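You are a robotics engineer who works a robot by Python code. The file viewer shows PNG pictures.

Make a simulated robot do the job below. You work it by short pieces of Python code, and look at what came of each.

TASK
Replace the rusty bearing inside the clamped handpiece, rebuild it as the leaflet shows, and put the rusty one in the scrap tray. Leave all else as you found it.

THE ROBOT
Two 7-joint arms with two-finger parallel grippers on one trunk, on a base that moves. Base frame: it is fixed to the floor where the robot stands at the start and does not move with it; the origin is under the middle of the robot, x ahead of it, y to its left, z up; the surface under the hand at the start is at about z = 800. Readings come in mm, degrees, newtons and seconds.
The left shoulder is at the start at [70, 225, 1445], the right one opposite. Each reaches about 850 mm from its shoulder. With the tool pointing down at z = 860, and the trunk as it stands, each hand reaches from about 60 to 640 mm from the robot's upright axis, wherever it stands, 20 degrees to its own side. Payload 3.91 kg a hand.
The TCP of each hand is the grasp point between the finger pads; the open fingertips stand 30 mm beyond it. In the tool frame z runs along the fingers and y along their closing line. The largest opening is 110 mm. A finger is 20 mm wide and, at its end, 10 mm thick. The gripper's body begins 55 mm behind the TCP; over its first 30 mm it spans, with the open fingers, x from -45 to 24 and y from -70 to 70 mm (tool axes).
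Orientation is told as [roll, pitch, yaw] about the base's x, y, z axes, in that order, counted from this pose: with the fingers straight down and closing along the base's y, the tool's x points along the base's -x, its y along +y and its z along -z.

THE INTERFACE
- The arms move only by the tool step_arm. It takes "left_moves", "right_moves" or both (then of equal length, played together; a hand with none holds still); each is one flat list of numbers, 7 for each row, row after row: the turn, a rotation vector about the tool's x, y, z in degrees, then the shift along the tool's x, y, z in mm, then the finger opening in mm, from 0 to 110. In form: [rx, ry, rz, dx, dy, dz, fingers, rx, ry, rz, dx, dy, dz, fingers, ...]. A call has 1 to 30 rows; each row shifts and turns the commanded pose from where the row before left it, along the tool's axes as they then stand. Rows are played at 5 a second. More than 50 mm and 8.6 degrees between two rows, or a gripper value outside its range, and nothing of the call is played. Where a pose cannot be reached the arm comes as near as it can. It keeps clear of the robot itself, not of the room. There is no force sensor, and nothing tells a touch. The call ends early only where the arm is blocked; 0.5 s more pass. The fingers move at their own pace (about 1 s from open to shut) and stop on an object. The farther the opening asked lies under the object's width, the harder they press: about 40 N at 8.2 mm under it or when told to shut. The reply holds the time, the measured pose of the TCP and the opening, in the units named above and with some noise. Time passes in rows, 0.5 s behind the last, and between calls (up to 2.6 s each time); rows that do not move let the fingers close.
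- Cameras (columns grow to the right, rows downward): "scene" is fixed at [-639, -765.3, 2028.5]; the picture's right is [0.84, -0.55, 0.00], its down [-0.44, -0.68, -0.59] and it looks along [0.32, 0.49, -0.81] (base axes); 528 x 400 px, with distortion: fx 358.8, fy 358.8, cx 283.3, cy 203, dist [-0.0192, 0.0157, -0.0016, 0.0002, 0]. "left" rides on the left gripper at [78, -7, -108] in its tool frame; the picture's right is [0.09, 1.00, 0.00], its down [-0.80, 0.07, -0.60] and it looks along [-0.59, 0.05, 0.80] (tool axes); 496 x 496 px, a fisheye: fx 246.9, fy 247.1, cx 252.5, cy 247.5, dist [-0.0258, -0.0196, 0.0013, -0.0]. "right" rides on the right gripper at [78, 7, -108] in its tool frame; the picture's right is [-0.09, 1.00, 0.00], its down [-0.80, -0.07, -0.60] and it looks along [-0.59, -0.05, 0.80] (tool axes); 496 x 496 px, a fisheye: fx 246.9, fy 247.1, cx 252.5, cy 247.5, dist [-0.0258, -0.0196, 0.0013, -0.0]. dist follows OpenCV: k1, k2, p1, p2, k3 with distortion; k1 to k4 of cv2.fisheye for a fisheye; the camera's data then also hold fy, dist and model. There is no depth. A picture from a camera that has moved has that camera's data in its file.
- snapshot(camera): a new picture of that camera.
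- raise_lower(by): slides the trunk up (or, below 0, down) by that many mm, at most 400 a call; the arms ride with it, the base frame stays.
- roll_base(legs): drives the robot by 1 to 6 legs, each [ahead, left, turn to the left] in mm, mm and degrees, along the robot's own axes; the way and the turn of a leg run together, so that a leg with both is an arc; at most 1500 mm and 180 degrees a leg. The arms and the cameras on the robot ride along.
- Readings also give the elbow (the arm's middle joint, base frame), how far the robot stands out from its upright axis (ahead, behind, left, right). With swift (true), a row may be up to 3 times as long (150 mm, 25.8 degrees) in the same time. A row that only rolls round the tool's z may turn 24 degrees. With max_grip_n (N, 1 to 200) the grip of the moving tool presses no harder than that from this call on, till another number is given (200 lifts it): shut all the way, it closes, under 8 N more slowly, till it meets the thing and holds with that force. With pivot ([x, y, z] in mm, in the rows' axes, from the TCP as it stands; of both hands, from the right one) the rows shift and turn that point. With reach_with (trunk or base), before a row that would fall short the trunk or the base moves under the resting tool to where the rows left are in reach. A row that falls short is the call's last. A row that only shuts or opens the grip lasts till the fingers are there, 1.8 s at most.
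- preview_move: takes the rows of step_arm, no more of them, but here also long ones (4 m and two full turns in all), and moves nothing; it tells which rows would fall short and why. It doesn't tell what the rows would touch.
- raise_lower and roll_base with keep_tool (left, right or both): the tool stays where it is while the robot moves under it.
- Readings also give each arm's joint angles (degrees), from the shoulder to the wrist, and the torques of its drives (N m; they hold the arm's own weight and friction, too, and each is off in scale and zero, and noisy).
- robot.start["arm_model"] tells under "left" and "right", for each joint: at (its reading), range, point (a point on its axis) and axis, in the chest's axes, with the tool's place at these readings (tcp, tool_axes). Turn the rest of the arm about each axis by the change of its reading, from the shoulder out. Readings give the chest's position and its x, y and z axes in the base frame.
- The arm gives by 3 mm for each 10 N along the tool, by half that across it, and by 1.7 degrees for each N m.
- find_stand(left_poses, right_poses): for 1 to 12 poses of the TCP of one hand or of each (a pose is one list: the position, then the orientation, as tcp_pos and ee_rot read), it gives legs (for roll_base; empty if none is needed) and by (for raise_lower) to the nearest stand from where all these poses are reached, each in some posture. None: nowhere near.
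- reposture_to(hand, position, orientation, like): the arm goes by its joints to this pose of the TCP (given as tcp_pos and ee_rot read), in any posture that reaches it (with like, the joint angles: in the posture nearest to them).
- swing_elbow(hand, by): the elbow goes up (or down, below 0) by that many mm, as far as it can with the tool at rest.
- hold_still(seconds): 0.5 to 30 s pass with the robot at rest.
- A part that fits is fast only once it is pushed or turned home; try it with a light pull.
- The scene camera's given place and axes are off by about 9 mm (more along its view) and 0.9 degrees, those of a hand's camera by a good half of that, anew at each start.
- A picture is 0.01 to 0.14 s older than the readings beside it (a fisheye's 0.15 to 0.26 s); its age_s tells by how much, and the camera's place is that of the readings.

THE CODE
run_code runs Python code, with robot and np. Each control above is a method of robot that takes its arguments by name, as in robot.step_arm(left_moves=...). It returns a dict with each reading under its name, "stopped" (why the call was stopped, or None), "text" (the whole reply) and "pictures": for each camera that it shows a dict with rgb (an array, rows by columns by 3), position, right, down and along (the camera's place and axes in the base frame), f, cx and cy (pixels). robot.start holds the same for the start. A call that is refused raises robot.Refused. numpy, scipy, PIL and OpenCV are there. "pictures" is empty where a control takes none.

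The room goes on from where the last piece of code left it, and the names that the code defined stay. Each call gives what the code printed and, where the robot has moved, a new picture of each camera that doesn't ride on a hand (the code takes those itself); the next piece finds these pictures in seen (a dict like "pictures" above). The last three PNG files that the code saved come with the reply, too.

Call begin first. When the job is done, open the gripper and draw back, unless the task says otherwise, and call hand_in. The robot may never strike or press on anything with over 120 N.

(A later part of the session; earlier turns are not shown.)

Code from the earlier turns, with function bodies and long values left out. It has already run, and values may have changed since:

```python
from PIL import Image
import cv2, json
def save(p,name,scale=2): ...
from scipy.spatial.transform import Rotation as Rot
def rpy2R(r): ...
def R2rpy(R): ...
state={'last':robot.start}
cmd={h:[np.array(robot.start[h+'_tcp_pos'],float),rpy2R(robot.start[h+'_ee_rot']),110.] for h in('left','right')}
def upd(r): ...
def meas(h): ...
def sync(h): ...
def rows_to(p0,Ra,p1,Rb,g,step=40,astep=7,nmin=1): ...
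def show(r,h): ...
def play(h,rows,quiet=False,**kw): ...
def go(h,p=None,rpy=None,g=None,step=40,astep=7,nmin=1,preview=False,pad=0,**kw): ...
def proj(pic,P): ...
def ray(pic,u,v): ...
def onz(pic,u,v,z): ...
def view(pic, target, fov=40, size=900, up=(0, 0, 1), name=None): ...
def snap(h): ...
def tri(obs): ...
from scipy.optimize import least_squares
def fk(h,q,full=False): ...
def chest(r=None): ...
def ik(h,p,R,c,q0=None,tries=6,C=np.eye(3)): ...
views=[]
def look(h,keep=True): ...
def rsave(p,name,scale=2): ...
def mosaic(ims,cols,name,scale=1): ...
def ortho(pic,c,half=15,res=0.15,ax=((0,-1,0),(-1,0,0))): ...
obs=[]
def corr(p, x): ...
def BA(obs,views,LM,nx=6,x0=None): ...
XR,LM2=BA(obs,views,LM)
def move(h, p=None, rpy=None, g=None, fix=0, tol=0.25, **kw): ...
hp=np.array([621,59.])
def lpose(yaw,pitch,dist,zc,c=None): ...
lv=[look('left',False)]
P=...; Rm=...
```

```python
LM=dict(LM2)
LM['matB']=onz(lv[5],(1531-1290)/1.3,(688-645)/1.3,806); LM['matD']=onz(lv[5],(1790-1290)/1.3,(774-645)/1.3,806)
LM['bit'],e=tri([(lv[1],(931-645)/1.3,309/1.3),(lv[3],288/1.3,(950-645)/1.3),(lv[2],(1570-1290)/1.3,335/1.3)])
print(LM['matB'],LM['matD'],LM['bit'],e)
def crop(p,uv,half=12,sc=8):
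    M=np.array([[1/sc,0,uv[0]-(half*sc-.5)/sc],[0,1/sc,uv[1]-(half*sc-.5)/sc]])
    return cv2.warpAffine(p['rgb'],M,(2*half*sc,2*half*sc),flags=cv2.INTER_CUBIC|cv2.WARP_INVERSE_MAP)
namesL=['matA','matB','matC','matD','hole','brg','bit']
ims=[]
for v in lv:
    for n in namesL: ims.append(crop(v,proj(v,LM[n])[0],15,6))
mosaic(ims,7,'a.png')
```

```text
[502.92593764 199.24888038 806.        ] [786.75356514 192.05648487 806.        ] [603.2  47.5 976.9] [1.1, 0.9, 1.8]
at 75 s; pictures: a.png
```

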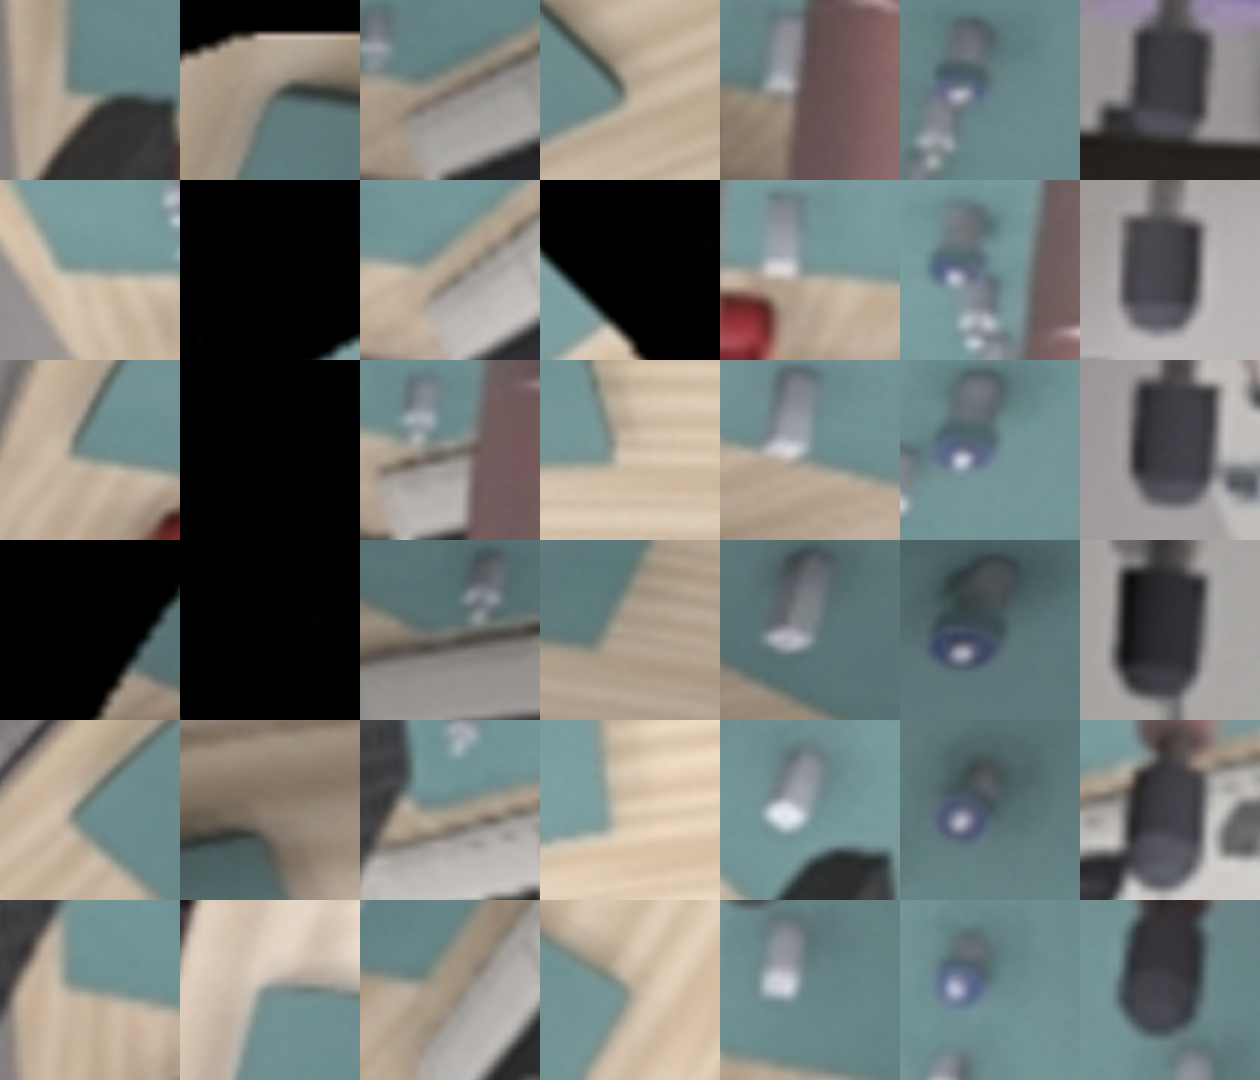

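```python
pickL={'matA':{0:(66,91),1:(60,271),2:(73,454),4:(73,818),5:(65,987)},
'matB':{0:(275,92),4:(262,836),5:(261,988)},
'matC':{0:(425,85),1:(422,267),3:(425,634),4:(416,811),5:(426,984)},
'matD':{0:(625,99),2:(616,463),3:(600,648),4:(612,830),5:(633,994)},
'hole':{0:(781,86),1:(781,269),2:(785,450),3:(789,638),4:(787,815),5:(780,988)},
'brg':{0:(961,90),1:(955,273),2:(963,456),3:(964,648),4:(962,819),5:(958,986)},
'bit':{0:(1171,80),1:(1162,270),2:(1174,439),3:(1160,629),4:(1166,820),5:(1163,975)}}
obsL=[]
for n,d in pickL.items():
    for i,(u,v) in d.items(): obsL.append((n,i,proj(lv[i],LM[n])[0]+(np.array([u%180,v%180])-89.5)/6))
XL,LML=BA(obsL,lv,LM)
def BA2():
    names=sorted({o[0] for o in obs+obsL})
    def f(z):
        cr=[corr(v,z[:6]) for v in views[:13]]; cl=[corr(v,z[6:12]) for v in lv[:6]]; P=dict(zip(names,z[12:].reshape(-1,3)))
        return np.concatenate([proj(cr[i],P[n])[0]-uv for n,i,uv in obs]+[proj(cl[i],P[n])[0]-uv for n,i,uv in obsL])
    s=least_squares(f,np.r_[XR,XL,np.concatenate([LM[n] for n in names])],loss='soft_l1',f_scale=.5)
    print(np.std(s.fun),s.x[:12].round(2)); return s.x[:6],s.x[6:12],dict(zip(names,s.x[12:].reshape(-1,3)))
XR,XL,LM=BA2()
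for n in LM: print(n,LM[n].round(1))
XC={'left':XL,'right':XR}
def cp(p): return corr(p,XC[p['hand']])
from PIL import ImageDraw
def side(p,c,z0,z1,half=25,res=0.2,grid=True):
    q=cp(p); d=np.r_[np.array(c)[:2]-q['position'][:2],0]; d/=np.linalg.norm(d); rt=np.cross(d,[0,0,1])
    s=np.arange(-half,half,res); z=np.arange(z1,z0,-res); S,Z=np.meshgrid(s,z)
    P=np.r_[np.array(c)[:2],0]+S[...,None]*rt+Z[...,None]*np.array([0,0,1.])
    uv=proj(q,P.reshape(-1,3)).reshape(len(z),len(s),2).astype(np.float32)
    im=cv2.remap(q['rgb'],uv[...,0],uv[...,1],cv2.INTER_CUBIC)
    if grid:
        im=im.copy()
        for zz in range(int(np.ceil(z0/5)*5),int(z1),5):
            y=int(round((z1-zz)/res)); cv2.line(im,(0,y),(14 if zz%10==0 else 7,y),(255,255,0),1)
            if zz%10==0: cv2.putText(im,str(zz),(16,y+4),0,.4,(255,255,0),1)
        for ss in range(-int(half//5*5),int(half),5):
            x=int(round((ss+half)/res)); cv2.line(im,(x,0),(x,16 if ss==0 else 8),(255,255,0),1); cv2.line(im,(x,len(z)-1),(x,len(z)-(16 if ss==0 else 8)),(255,255,0),1)
    return im,rt
hp=LM['bit'][:2]
mosaic([side(v,hp,800,1000)[0] for v in lv[:5]],5,'a.png')
```

```text
rms px 0.306 x [-0.01  0.81  0.23  5.1   1.15 -7.52] sd [0.11 0.13 0.08 0.85 1.05 1.22]
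bit [609.6   51.74 976.76] [0.51 0.39 0.82]
brg [560.99 -68.46 824.56] [0.6  0.87 0.89]
hole [ 640.44 -162.43  828.64] [0.68 1.39 0.92]
matA [ 497.81 -236.42  804.16] [1.08 1.97 1.21]
matB [507.41 206.79 805.8 ] [0.74 0.78 1.21]
matC [ 791.16 -249.29  801.85] [1.36 2.25 1.22]
matD [801.7  200.06 803.57] [1.1  0.79 1.1 ]
0 [ 0.02 -0.11] [0.35 0.09] | 1 [-0.03 -0.14] [0.21 0.25] | 2 [-0.12  0.38] [0.18 0.13] | 3 [ 0.05 -0.13] [0.15 0.09] | 4 [ 0.11 -0.03] [0.52 0.18] | 5 [0.09 0.1 ] [0.26 0.39] | 
0.5161336176719 [ 0.44  0.61 -0.08 -1.94 -2.5   0.42  0.05  0.58  0.27  5.28  1.87 -5.  ]
bit [609.3  51.4 977.3]
brg [560.8 -67.7 826.3]
hole [ 638.1 -159.3  831.3]
matA [ 497.6 -235.2  805.7]
matB [508.6 205.3 807.6]
matC [ 784.7 -241.8  806.3]
matD [799.4 197.5 806. ]
pA [ 558.3 -166.9  820.7]
pB [ 559.5 -117.3  821.2]
at 75 s; pictures: a.png
```

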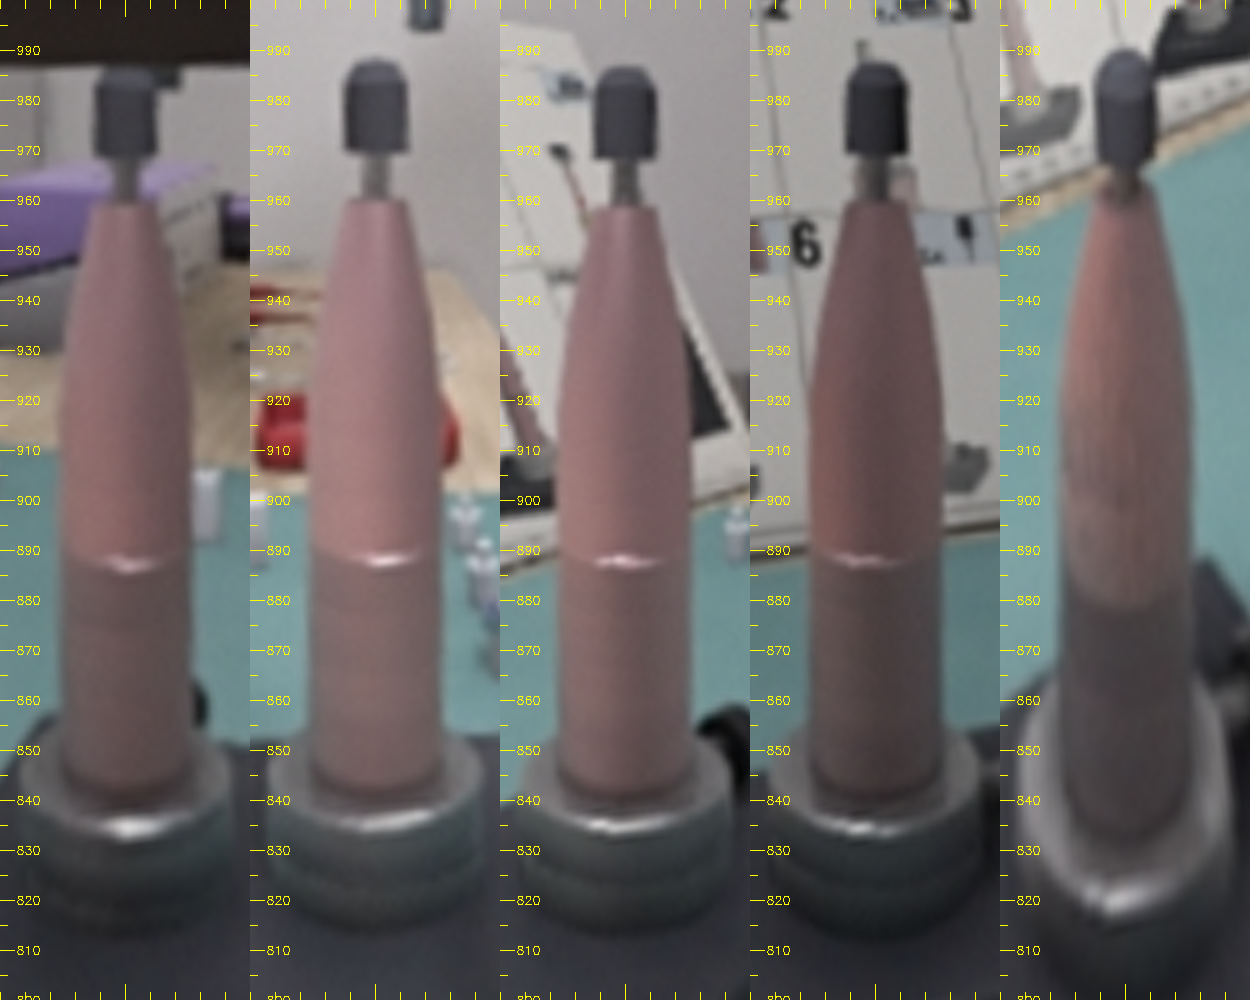

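```python
P,Rm=lpose(-45,-58,240,985); print(P)
move('left',P+[0,0,60],Rm); move('left',P,Rm)
move('right',[610,-100,1060],[0,0,45],g=30)
move('right',[hp[0],hp[1],1060],[0,0,45])
move('right',[hp[0],hp[1],1028],[0,0,45],fix=2)
print(state['last']['right_joint angles'],state['last']['left_joint angles'])
def toolpts(p,pts):
    P,Rm=p['tcp']; return P+np.array(pts,float)@Rm.T
def mark(im,uvs,col=(255,255,0),r=2):
    for u,v in uvs: cv2.circle(im,(int(round(u*16)),int(round(v*16))),r*16,col,1,cv2.LINE_AA,4)
    return im
def both(z0,z1,c=None,half=30,res=.1,fov=30,name='a.png',zt=None):
    c=hp if c is None else np.array(c)[:2]
    a=look('right',False); b=snap('left'); b['hand']='left'
    im,rt=side(b,c,z0,z1,half,res)
    w=view(cp(a),toolpts(a,[[0,0,28]])[0],fov=fov,size=im.shape[0],up=-a['tcp'][1][:,0])
    g=a['g']/2
    mark(w['rgb'],proj(w,toolpts(a,[[x,y,30] for x in(-10,10) for y in(-g,g)])))
    if zt is not None: mark(w['rgb'],proj(w,[np.r_[c,zt]]),(255,0,0))
    Image.fromarray(np.hstack([im,w['rgb']])).save(name)
    return a,b,w
a,b,w=both(950,1030,zt=987.5); rsave(b,'b.png'); rsave(a,'c.png')
```

```text
[538.58101211 132.07239529 993.91647096]
left t 76.8 pos [539.4, 133.2, 1053.2] rot [0.3, -58.0, -45.2] grip 110.1 stopped None
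left t 77.7 pos [537.7, 131.4, 994.1] rot [-0.6, -58.1, -44.6] grip 110.1 stopped None
right t 79.2 pos [609.3, -98.2, 1056.9] rot [0.0, 0.1, 45.2] grip 30.3 stopped None
right t 80.6 pos [609.9, 50.8, 1062.3] rot [0.0, 0.0, 44.9] grip 30.3 stopped None
right t 83.4 pos [608.3, 51.0, 1029.9] rot [0.0, -0.1, 45.4] grip 30.3 stopped None
[101.0, 6.9, -114.2, 88.1, -67.3, 11.4, 125.9] [47.7, 69.9, -100.9, 128.4, 12.1, -20.8, 54.1]
at 84 s; pictures: scene, a.png, b.png, c.png
```

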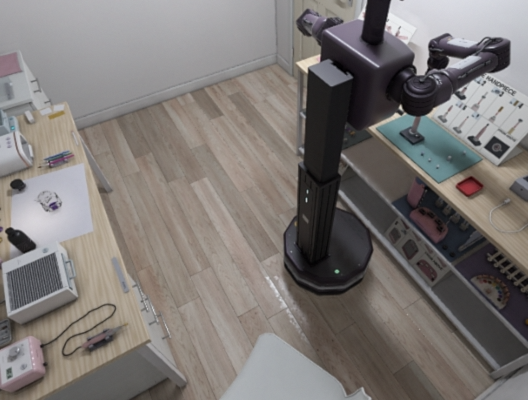

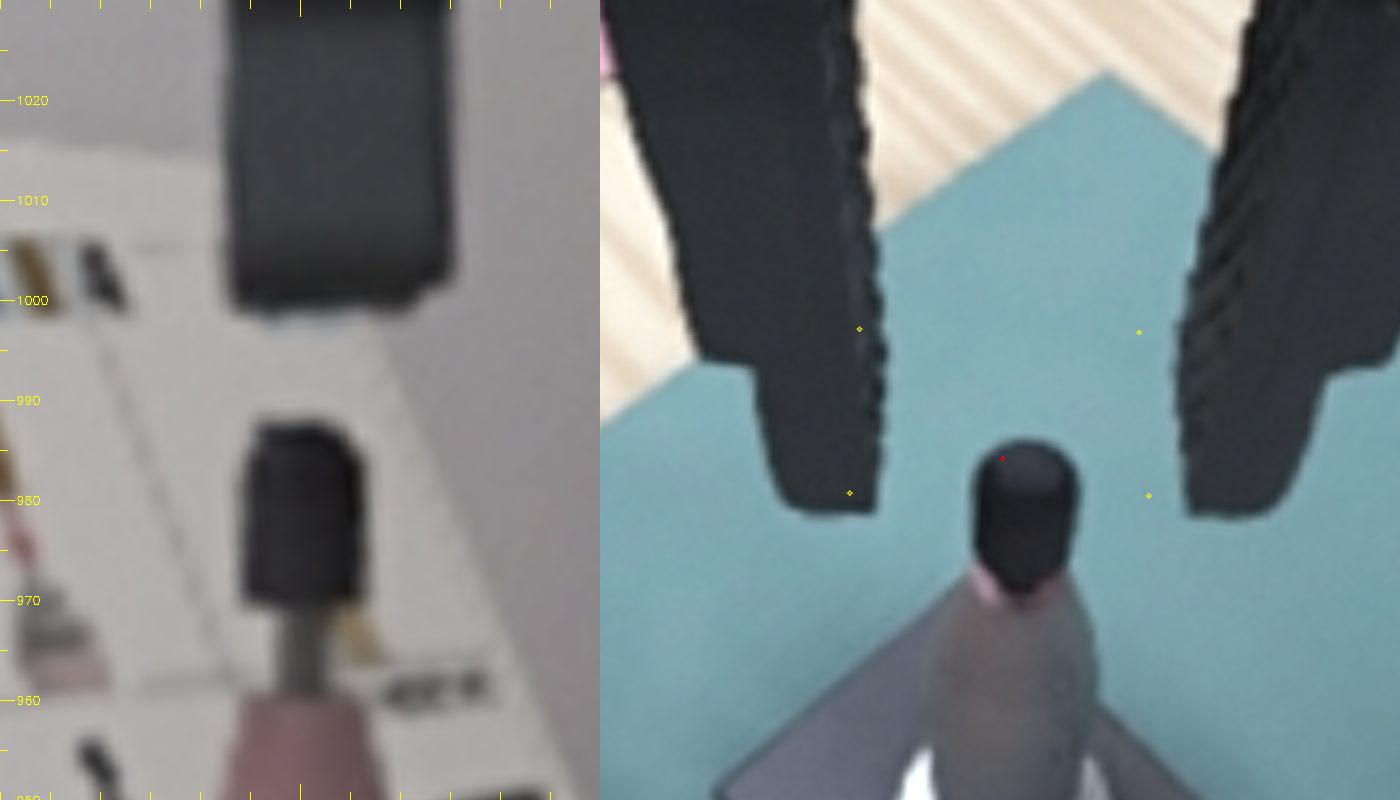

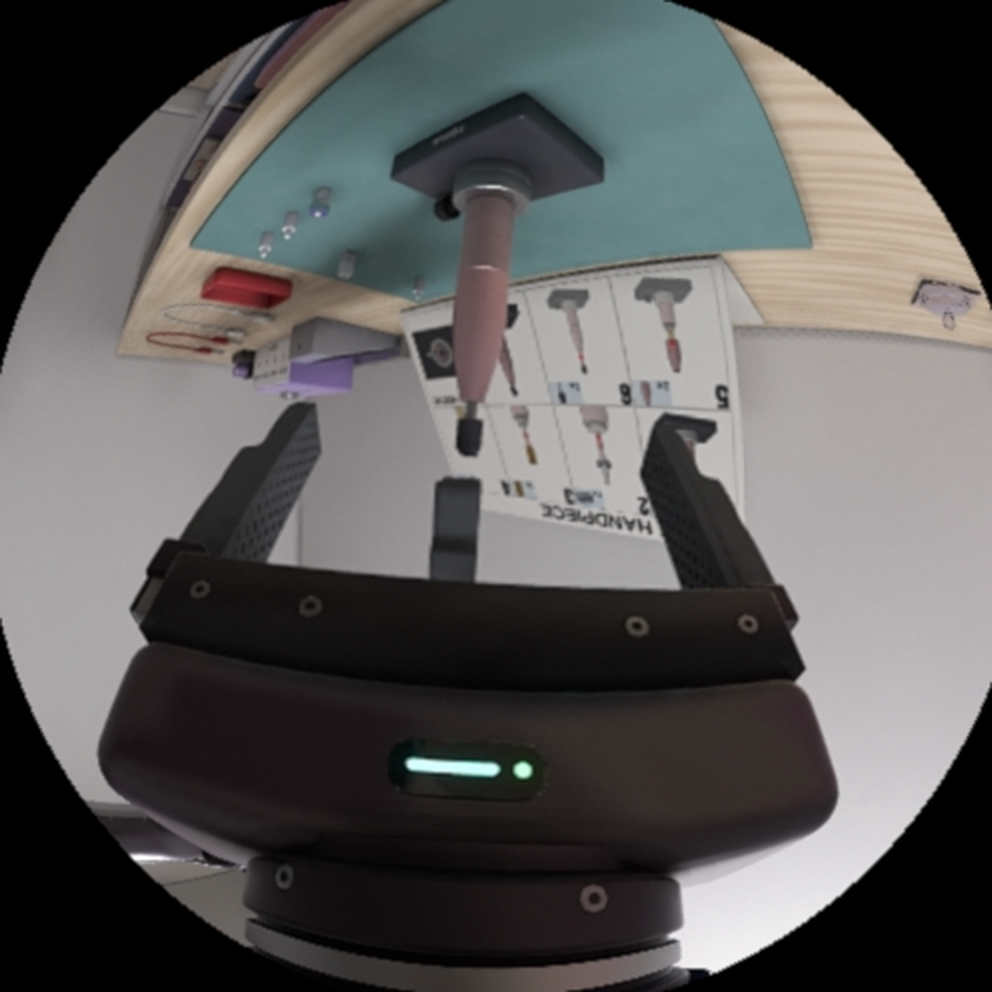

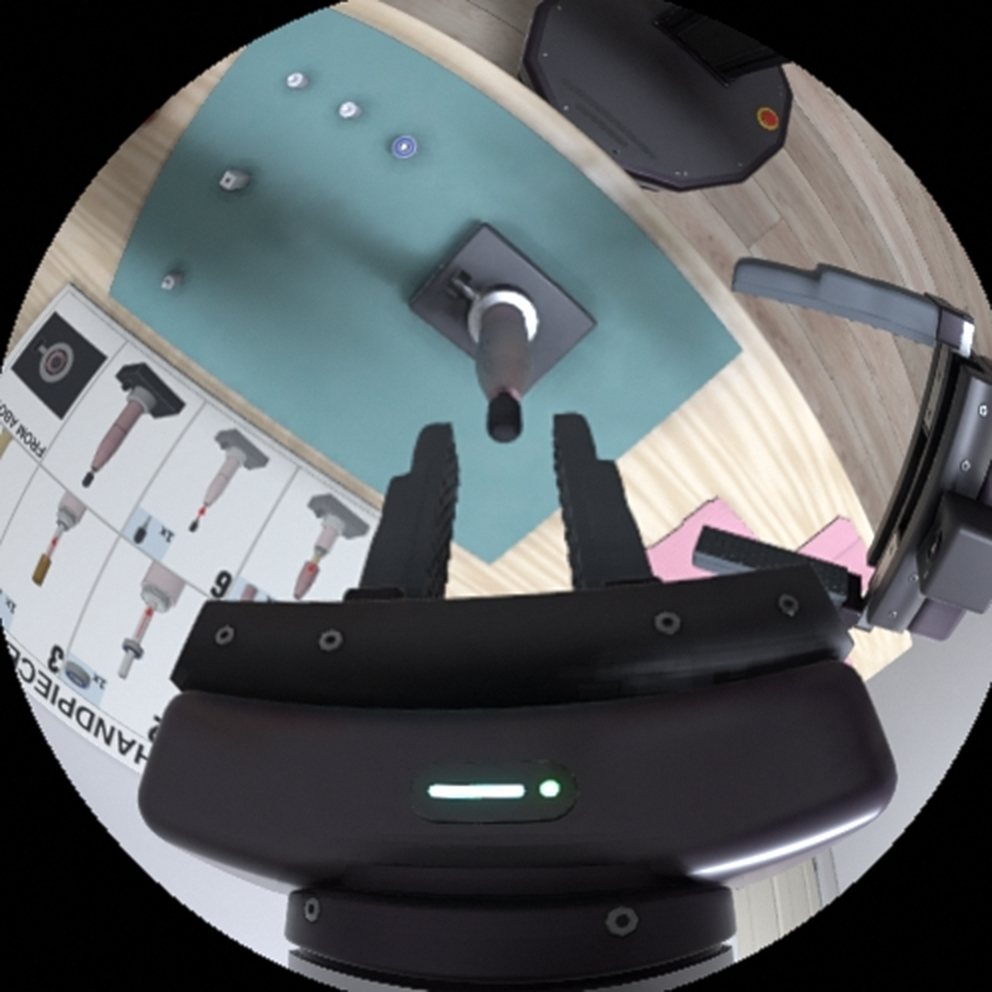

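```python
def rel(h,d=(0,0,0),rv=(0,0,0),g=None,n=1,pad=0,quiet=True,**kw):
    g=cmd[h][2] if g is None else g
    return play(h,[list(np.array(rv,float)/n)+list(np.array(d,float)/n)+[g]]*n+[[0]*6+[g]]*pad,quiet=quiet,**kw)
def gray(im): return cv2.cvtColor(im,cv2.COLOR_RGB2GRAY).astype(np.float32)
def track(p0,p1,uv,half=10):
    A=gray(crop(p0,uv,half,8)); B=gray(crop(p1,uv,half+8,8))
    m=cv2.matchTemplate(B,A,cv2.TM_CCOEFF_NORMED); y,x=np.unravel_index(m.argmax(),m.shape)
    return np.array([x-64,y-64])/8
ref=a; p_ref,R_ref=meas('right'); refL=b
for d in [(0,0,0),(-1,0,0),(-1,0,0),(-1,0,0),(-1,0,0),(.5,0,0),(.5,0,0),(-.5,0,0),(0,1,0),(0,-1,0),(0,0,1),(0,0,1),(0,0,-1),(0,0,-1)]:
    r=rel('right',d); p1_=R_ref.T@(meas('right')[0]-p_ref)
    q=look('right',False); ql=snap('left')
    print(d,'read',p1_.round(1),(R_ref.T@(meas('right')[0]-p_ref)).round(1),'own px',track(ref,q,(252,211)),'side px',track(refL,ql,(229,245),14),track(refL,ql,(235,212),9),state['last']['chest position'])
```

```text
(0, 0, 0) read [0.1 0.1 0.1] [0.1 0.1 0.1] own px [-0.125  0.   ] side px [0. 0.] [0. 0.] [146.0, 42.1, 1346.6]
(-1, 0, 0) read [0.4 0.6 4.6] [-0.1  0.1  2.8] own px [-1.    -0.875] side px [ 1.125 -0.375] [0. 0.] [146.1, 42.1, 1346.6]
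(-1, 0, 0) read [-1.6  0.1  1.2] [-1.7  0.1  1.2] own px [-0.5 -2. ] side px [1.75 0.  ] [0.125 0.   ] [146.0, 42.1, 1346.6]
(-1, 0, 0) read [-3.1 -0.2  2.6] [-3.  -0.2  2.6] own px [-0.5 -3. ] side px [2.625 0.125] [0.125 0.   ] [146.1, 42.1, 1346.6]
(-1, 0, 0) read [-3.1 -1.9  2.8] [-3.1 -1.7  2.7] own px [ 0.5   -3.125] side px [ 3.125 -0.25 ] [0. 0.] [146.1, 42.1, 1346.6]
(0.5, 0, 0) read [-3.2 -1.6  2.7] [-3.1 -1.7  2.7] own px [ 0.5   -3.125] side px [ 3.125 -0.25 ] [0.125 0.   ] [146.1, 42.1, 1346.6]
(0.5, 0, 0) read [-3.1 -1.7  2.7] [-3.1 -1.7  2.7] own px [ 0.5   -3.125] side px [ 3.125 -0.25 ] [0. 0.] [146.1, 42.1, 1346.6]
(-0.5, 0, 0) read [-3.1 -1.7  2.7] [-3.1 -1.7  2.7] own px [ 0.5   -3.125] side px [ 3.125 -0.25 ] [0. 0.] [146.1, 42.1, 1346.6]
(0, 1, 0) read [-3.1 -0.3  3.3] [-3.1 -0.3  3.3] own px [-0.5   -3.875] side px [3.625 0.125] [0. 0.] [146.1, 42.1, 1346.6]
(0, -1, 0) read [-2.4 -0.4  3.1] [-2.4 -0.4  3.1] own px [ 0.125 -2.875] side px [ 3.25  -0.625] [0. 0.] [146.1, 42.1, 1346.6]
(0, 0, 1) read [-4.1 -1.4  4.3] [-4.  -1.2  4.4] own px [ 0.5  -3.25] side px [ 4.125 -1.25 ] [0.125 0.   ] [146.0, 42.1, 1346.6]
(0, 0, 1) read [-3.5 -0.2  4. ] [-3.5 -0.3  4. ] own px [-0.25  -2.125] side px [ 3.5 -2. ] [0. 0.] [146.1, 42.1, 1346.6]
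(0, 0, -1) read [-1.8 -1.   2.9] [-1.8 -0.9  3. ] own px [ 0.625 -2.625] side px [ 3.   -0.75] [0. 0.] [146.1, 42.1, 1346.6]
(0, 0, -1) read [-1.8 -0.9  3.1] [-1.8 -0.9  3.1] own px [ 0.5   -2.625] side px [ 3.   -0.75] [0. 0.] [146.1, 42.1, 1346.6]
at 99 s; pictures: scene
```

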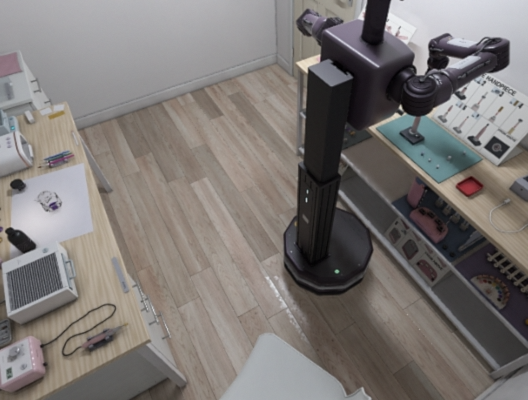

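```python
rel('right',(0,0,-12))
fv=[]
for g in (70,30,14,0):
    rel('right',g=g,pad=3); fv.append(look('right',False)); print(fv[-1]['g'])
    if g==0: sv=snap('left'); sv['hand']='left'
fv=[views[1]]+fv
# nominal camera in the tool frame
def nomcam(p):
    P,Rm=p['tcp']; M=np.stack([p['right'],p['down'],p['along']],1); return Rm.T@(p['position']-P),Rm.T@M
Mn=np.mean([nomcam(v)[1] for v in views],0); U,_,Vt=np.linalg.svd(Mn); Mn=U@Vt; Cn=np.mean([nomcam(v)[0] for v in views],0); print(Cn,Mn)
Mt=Mn@Rot.from_rotvec(XR[:3],degrees=True).as_matrix(); Ct=Cn+Mn@XR[3:]; print(Ct)
def tcam(p,C=None):
    q=dict(p); q['position']=Ct if C is None else C; q['right'],q['down'],q['along']=Mt.T; return q
ims=[]
for v in fv[:4]:
    for s in(1,-1):
        im=ortho(tcam(v),[0,s*v['g']/2,30],18,0.1,ax=((0,-1,0),(1,0,0)))
        mark(im,[(179.5,79.5),(179.5,279.5)]); ims.append(im)
mosaic(ims,4,'a.png')
Image.fromarray(side(sv,hp,970,1050,30,.1)[0]).save('b.png')
```

```text
70.2
30.3
14.5
0.0
[  78.09597838    7.37334041 -108.41348868] [[-8.83963263e-02 -8.01114952e-01 -5.91946724e-01]
 [ 9.96085361e-01 -7.09690240e-02 -5.27005878e-02]
 [ 2.09347570e-04 -5.94288004e-01  8.04252277e-01]]
[  80.01770001    5.59584085 -106.59058928]
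at 108 s; pictures: scene, a.png, b.png
```

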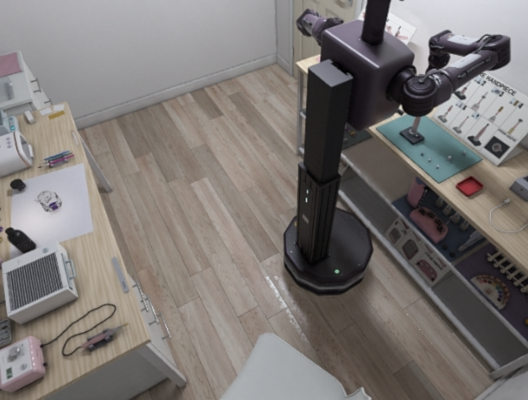

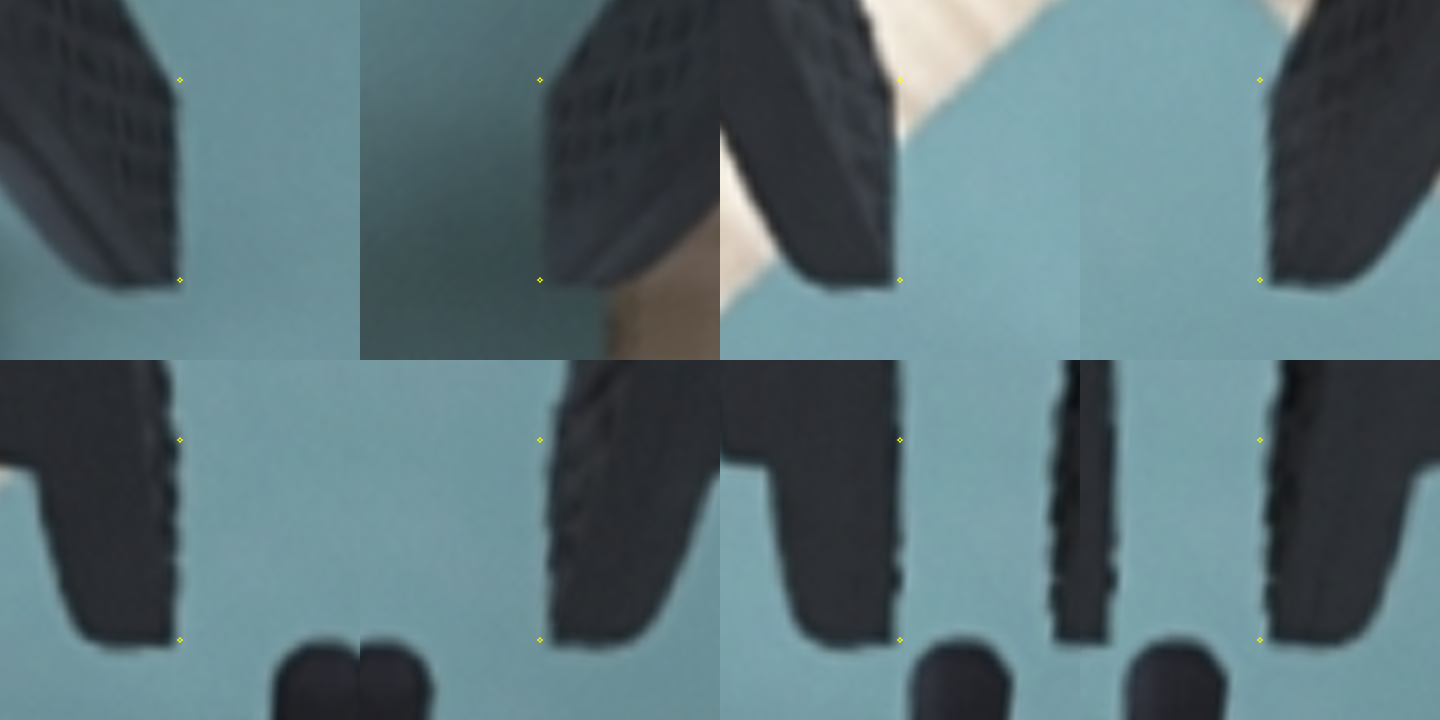

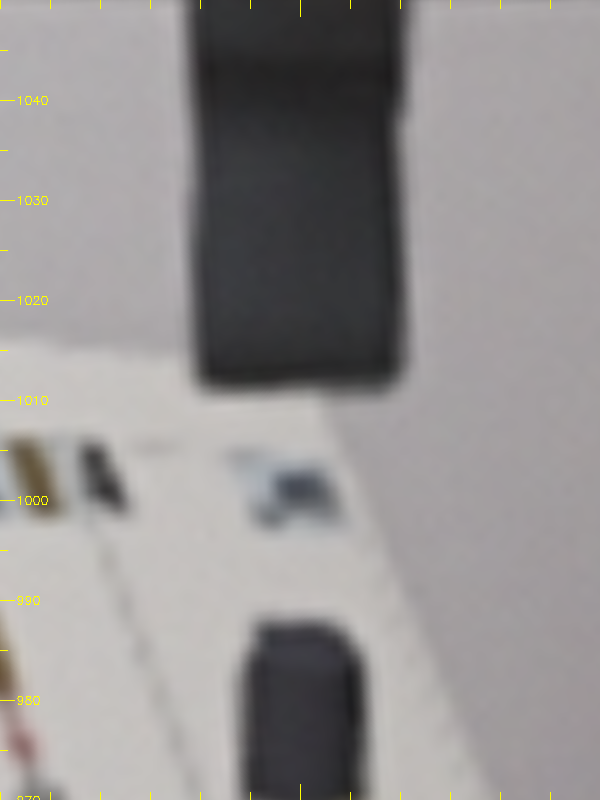

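```python
print([nomcam(v)[0].round(1).tolist() for v in views[:5]+fv])
Ct=Ct+np.array([-1.0,0.3,0])
def own(p,zt,half=25,res=0.1,marks=True):
    im=ortho(tcam(p),[0,0,zt],half,res,ax=((0,-1,0),(1,0,0))).copy(); n=im.shape[0]; c=(n-1)/2
    if marks:
        for k in range(-int(half//5*5),int(half)+1,5):
            x=int(round(c+k/res)); l=18 if k==0 else 8
            for A,B in(((x,0),(x,l)),((x,n-1),(x,n-l)),((0,x),(l,x)),((n-1,x),(n-l,x))): cv2.line(im,A,B,(255,255,0),1)
        mark(im,[(c,c)],(255,0,0))
    return im
def gam(im,g=0.7): return (255*(im/255.)**g).astype(np.uint8)
def both(z0,z1,zt,c=None,half=25,name='a.png',g=0.75):
    c=hp if c is None else np.array(c)[:2]
    a=look('right',False); b=snap('left'); b['hand']='left'
    im,rt=side(b,c,z0,z1,half,.1); o=own(a,zt,(z1-z0)/2)
    Image.fromarray(gam(np.hstack([im,o[:im.shape[0]]]),g)).save(name)
    print('cmd',cmd['right'][0].round(1),'read',state['last']['right_tcp_pos'],state['last']['right_ee_rot'],'g',a['g'])
    return a,b
def edges(p,c,za,zb,half=20,res=.05,n=6,ch=None):
    im,_=side(p,c,za,zb,half,res,False); pr_=im.astype(float).mean(0)
    from scipy.ndimage import gaussian_filter1d
    from scipy.signal import find_peaks
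    d=gaussian_filter1d(pr_,4,axis=0,order=1)/res; m=np.linalg.norm(d,axis=1)
    k,_=find_peaks(m,distance=20); k=sorted(sorted(k,key=lambda i:-m[i])[:n])
    return [(round(-half+i*res,2),int(np.sign(d[i].sum())*m[i])) for i in k]
print(edges(sv,hp,1014,1020,n=2),edges(sv,hp,973,980,n=2),edges(sv,hp,962,967,n=4))
rel('right',g=26,pad=2); rel('right',(-0.3,0,30),n=4); rel('right',(0,0,9),n=3)
a,b=both(940,1010,14.5)
print(edges(b,hp,976,984,n=2))
```

```text
[[76.5, 6.6, -108.1], [77.6, 6.7, -109.8], [78.9, 7.0, -108.0], [77.8, 8.3, -108.2], [78.4, 8.3, -107.3], [77.6, 6.7, -109.8], [78.4, 7.5, -107.2], [78.4, 7.4, -107.3], [78.6, 7.4, -106.7], [78.7, 7.7, -106.6]]
[(np.float64(-10.55), -97), (np.float64(10.7), 102)] [(np.float64(-6.3), -106), (np.float64(6.6), 132)] [(np.float64(-19.45), 31), (np.float64(-2.55), -85), (np.float64(2.5), 56), (np.float64(8.25), 26)]
cmd [ 612.    54.1 1001. ] read [610.0, 51.8, 1000.7] [0.1, -0.1, 45.3] g 25.7
[(np.float64(-10.8), -76), (np.float64(11.4), 90)]
at 112 s; pictures: scene, a.png
```

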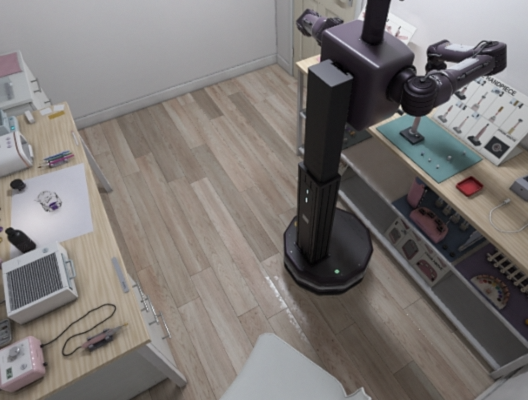

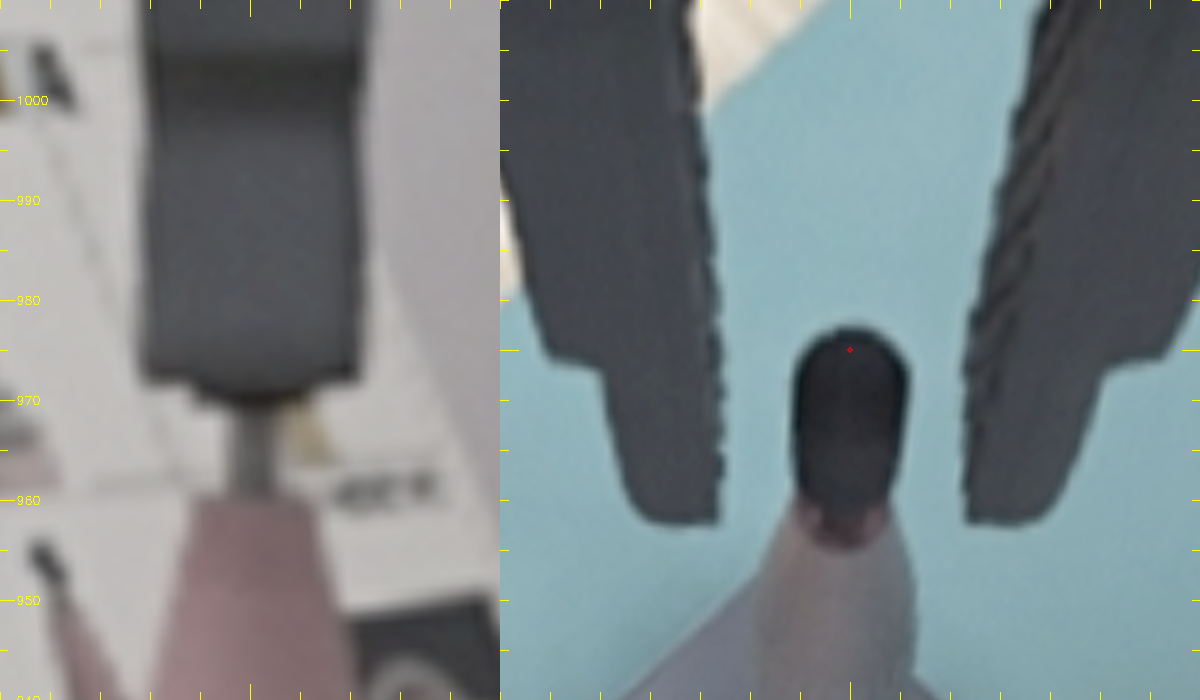

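```python
log={}
r=rel('right',g=0,pad=2,max_grip_n=30); print(r['right_grip_width'],r['right_joint torques'])
a0,b0=both(940,1010,14.5,name='a.png'); log['bit_grip']=(cmd['right'][0].copy(),cmd['right'][1].copy(),a0,b0)
r=rel('right',(0,0,-6),n=4); print(r['right_grip_width'],r['right_joint torques'],r['stopped'])
a,b=both(940,1010,14.5,name='b.png')
```

```text
12.1 [14.02, 1.96, 5.24, 0.63, -0.35, -0.02, 0.2]
cmd [ 612.    54.1 1001. ] read [610.1, 53.6, 1000.6] [0.0, 0.0, 45.3] g 12.1
12.1 [16.77, 1.11, 7.83, -0.57, -0.09, 0.05, 0.27] None
cmd [ 612.    54.1 1007. ] read [610.9, 52.7, 1006.1] [-0.1, 0.2, 45.3] g 12.1
at 116 s; pictures: scene, a.png, b.png
```

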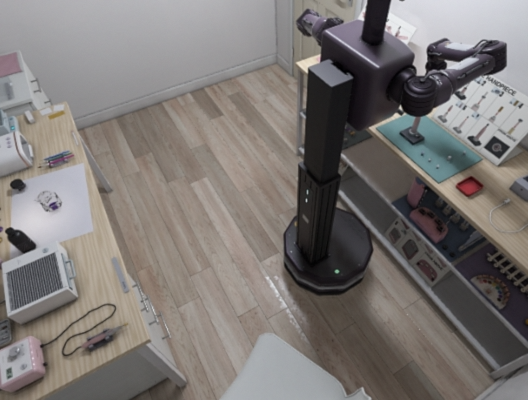

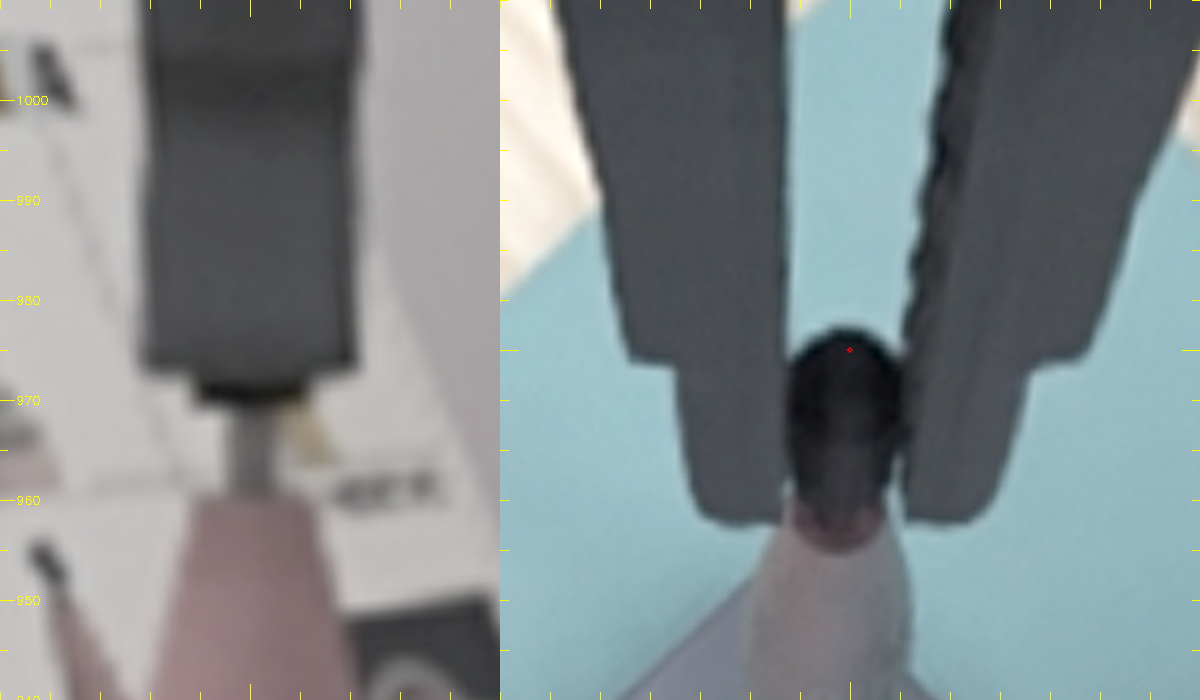

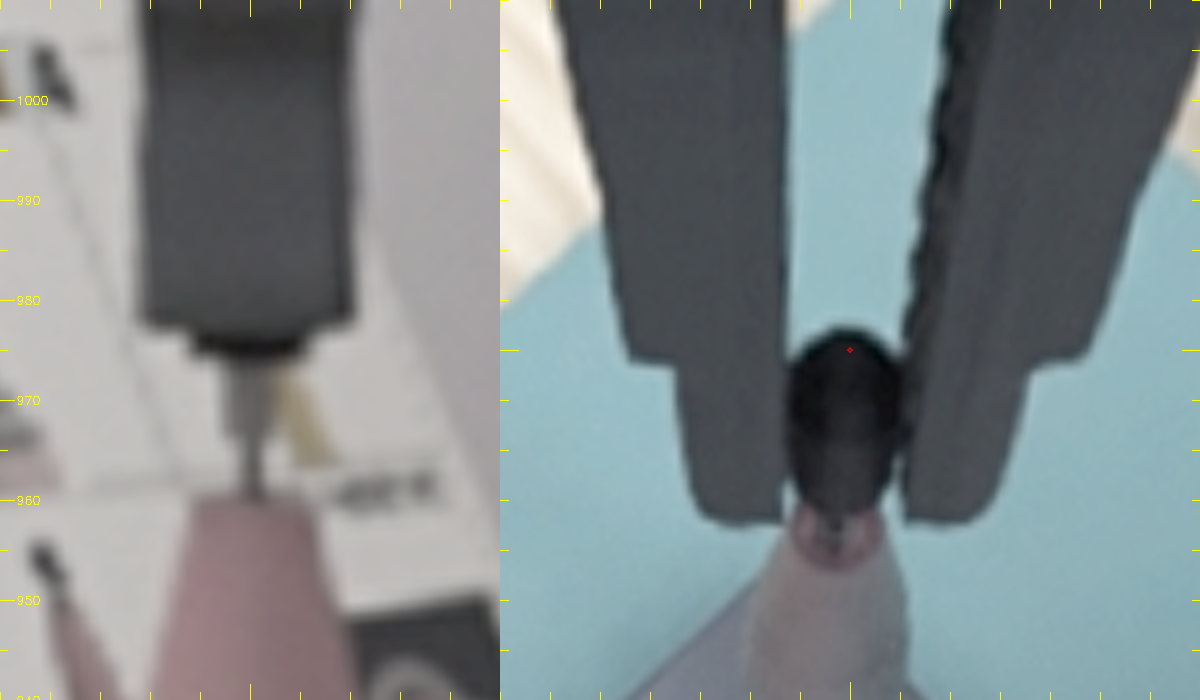

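```python
r=rel('right',(0,0,-22),n=8)
a,b=both(945,1015,59,name='a.png'); log['bit_out']=(cmd['right'][0].copy(),a,b)
print(edges(b,hp,974,984,half=8,n=2),edges(b,hp,1002,1008,n=2))
```

```text
cmd [ 612.    54.1 1029. ] read [611.2, 52.5, 1029.5] [-0.1, 0.1, 45.3] g 12.1
[(np.float64(-0.45), -62), (np.float64(1.7), 57)] [(np.float64(-11.1), -112), (np.float64(10.6), 90)]
at 119 s; pictures: scene, a.png
```

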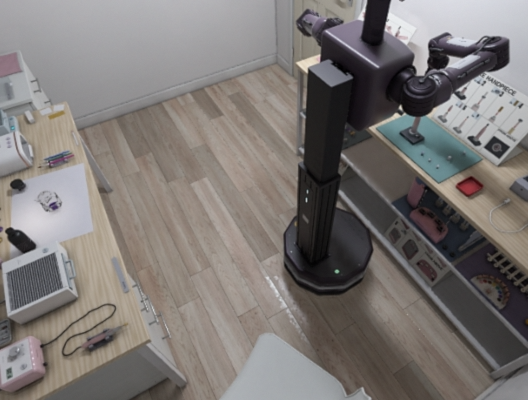

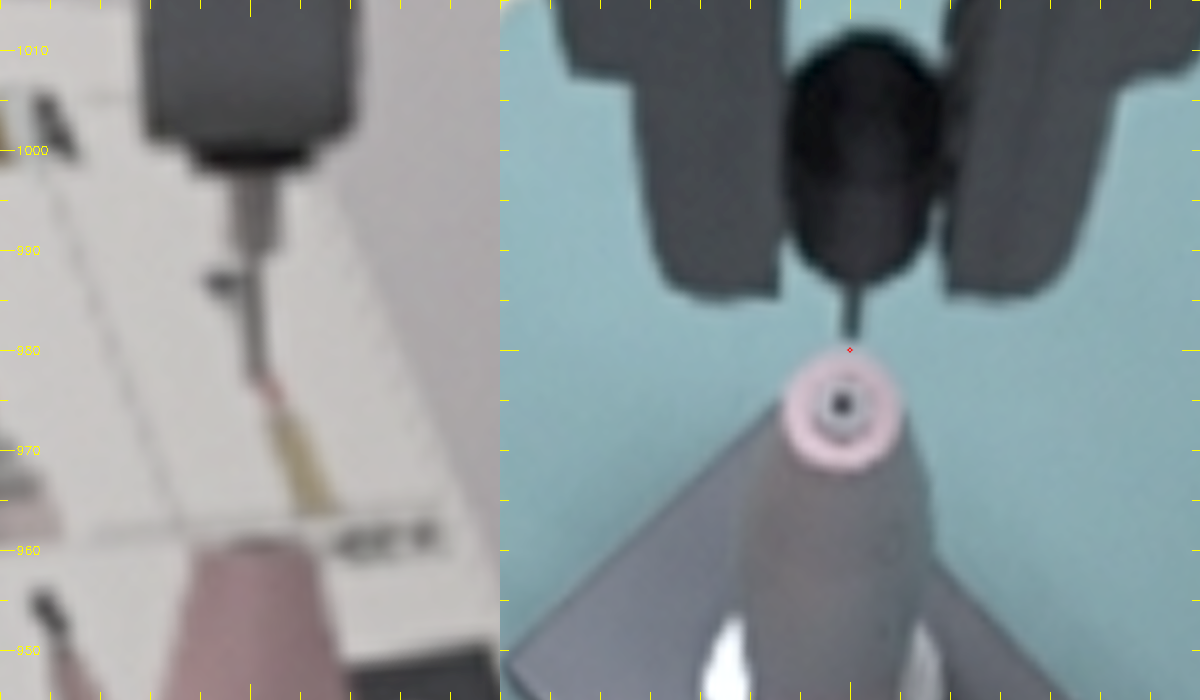

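```python
mosaic([gam(own(a,53.5,12,.05)),gam(own(a,70,12,.05)),gam(own(a,70,12,.05,False))],3,'a.png')
def blob(p,zt,c0=(0,0),rad=2.0,dark=True):
    im=gray(ortho(tcam(p),[c0[0],c0[1],zt],rad*2,.05,ax=((0,-1,0),(1,0,0)))); n=im.shape[0]; s=(np.arange(n)-(n-1)/2)*.05
    U,V=np.meshgrid(s,s); cu=cv=0.
    if dark: im=-im
    for _ in range(5):
        m=np.hypot(U-cu,V-cv)<rad; lo,hi=np.percentile(im[m],[30,99]); w_=np.clip(im-(lo+hi)/2,0,None)*m
        cu,cv=(w_*U).sum()/w_.sum(),(w_*V).sum()/w_.sum()
    return np.array([c0[0]+cv,c0[1]-cu]).round(2)
print(blob(a,70,(0,0)))
```

```text
[0.6  0.42]
at 119 s; pictures: a.png
```

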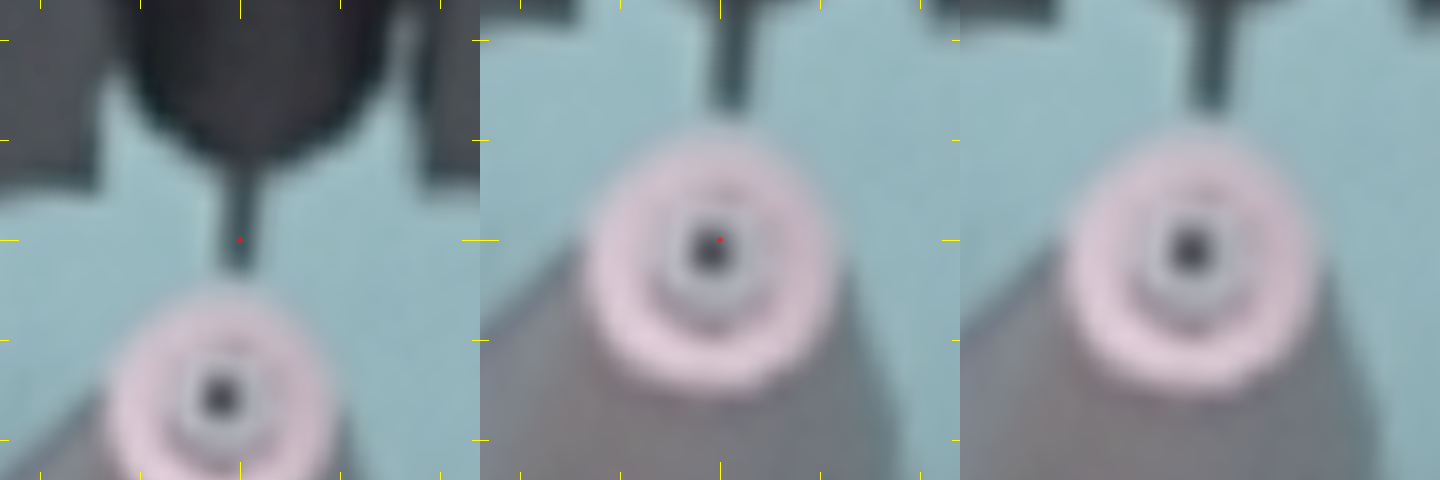

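```python
OFF=np.array([2.7,2.7,-1.5])
RY=cmd['right'][1].copy(); print(R2rpy(RY))
RY=rpy2R(R2rpy(RY)*np.array([1,1,1]))
def rgo(p,R=None,**kw): return go('right',np.array(p,float)+OFF,RY if R is None else R,**kw)
blk=LM['hole']
rgo([blk[0],blk[1],1040],step=30); rgo([blk[0],blk[1],905],step=25)
print(state['last']['right_joint angles'])
LH=(cmd['left'][0].copy(),cmd['left'][1].copy())
P,Rm=lpose(-45,-48,245,935,blk[:2]); print(P)
u=np.array([.7071,.7071,0]); mid=LH[0]+u*((P-LH[0])@u); print(mid)
rows=rows_to(LH[0],LH[1],mid,Rm,110)+rows_to(mid,Rm,P,Rm,110)
print(robot.preview_move(left_moves=[float(x) for r_ in rows for x in r_])['text'])
```

```text
[ 0.  0. 45.]
right t 121.3 pos [639.7, -157.8, 1039.1] rot [0.0, 0.1, 45.3] grip 12.1 stopped None
right t 122.9 pos [640.1, -157.1, 903.6] rot [0.0, 0.2, 45.3] grip 12.1 stopped None
[89.6, 31.2, -125.8, 84.6, -54.2, 2.7, 99.1]
[563.4913795  -74.74706761 920.6991909 ]
[447.62820886  41.11959204 993.91647096]
every row is in reach
at 123 s; pictures: scene
```

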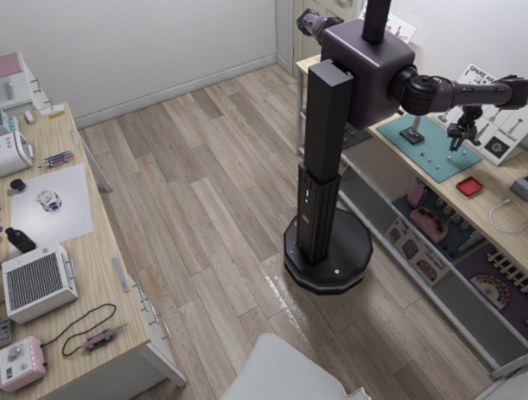

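```python
mid2=LH[0]+u*((P-LH[0])@u)*0.7
go('left',mid2,Rm,step=30); go('left',P+[-15,15,30],Rm,step=30); r=go('left',P,Rm,step=20); print(r['left_joint angles'])
a,b=both(810,890,74,blk); rsave(b,'b.png')
print(blob(a,74,(0,0),2.5))
```

```text
left t 124.7 pos [475.3, 68.6, 995.5] rot [-0.2, -48.1, -44.7] grip 110.1 stopped None
left t 126.8 pos [547.3, -60.1, 950.8] rot [-0.2, -48.1, -44.8] grip 110.1 stopped None
left t 127.7 pos [563.7, -76.0, 922.6] rot [-0.2, -48.1, -44.8] grip 110.1 stopped None
[46.3, 24.1, -96.1, 100.7, -2.0, -44.2, 65.4]
cmd [ 640.8 -156.6  903.5] read [639.4, -157.3, 904.7] [0.0, 0.1, 45.3] g 12.1
[0.9  0.97]
at 128 s; pictures: scene, a.png, b.png
```

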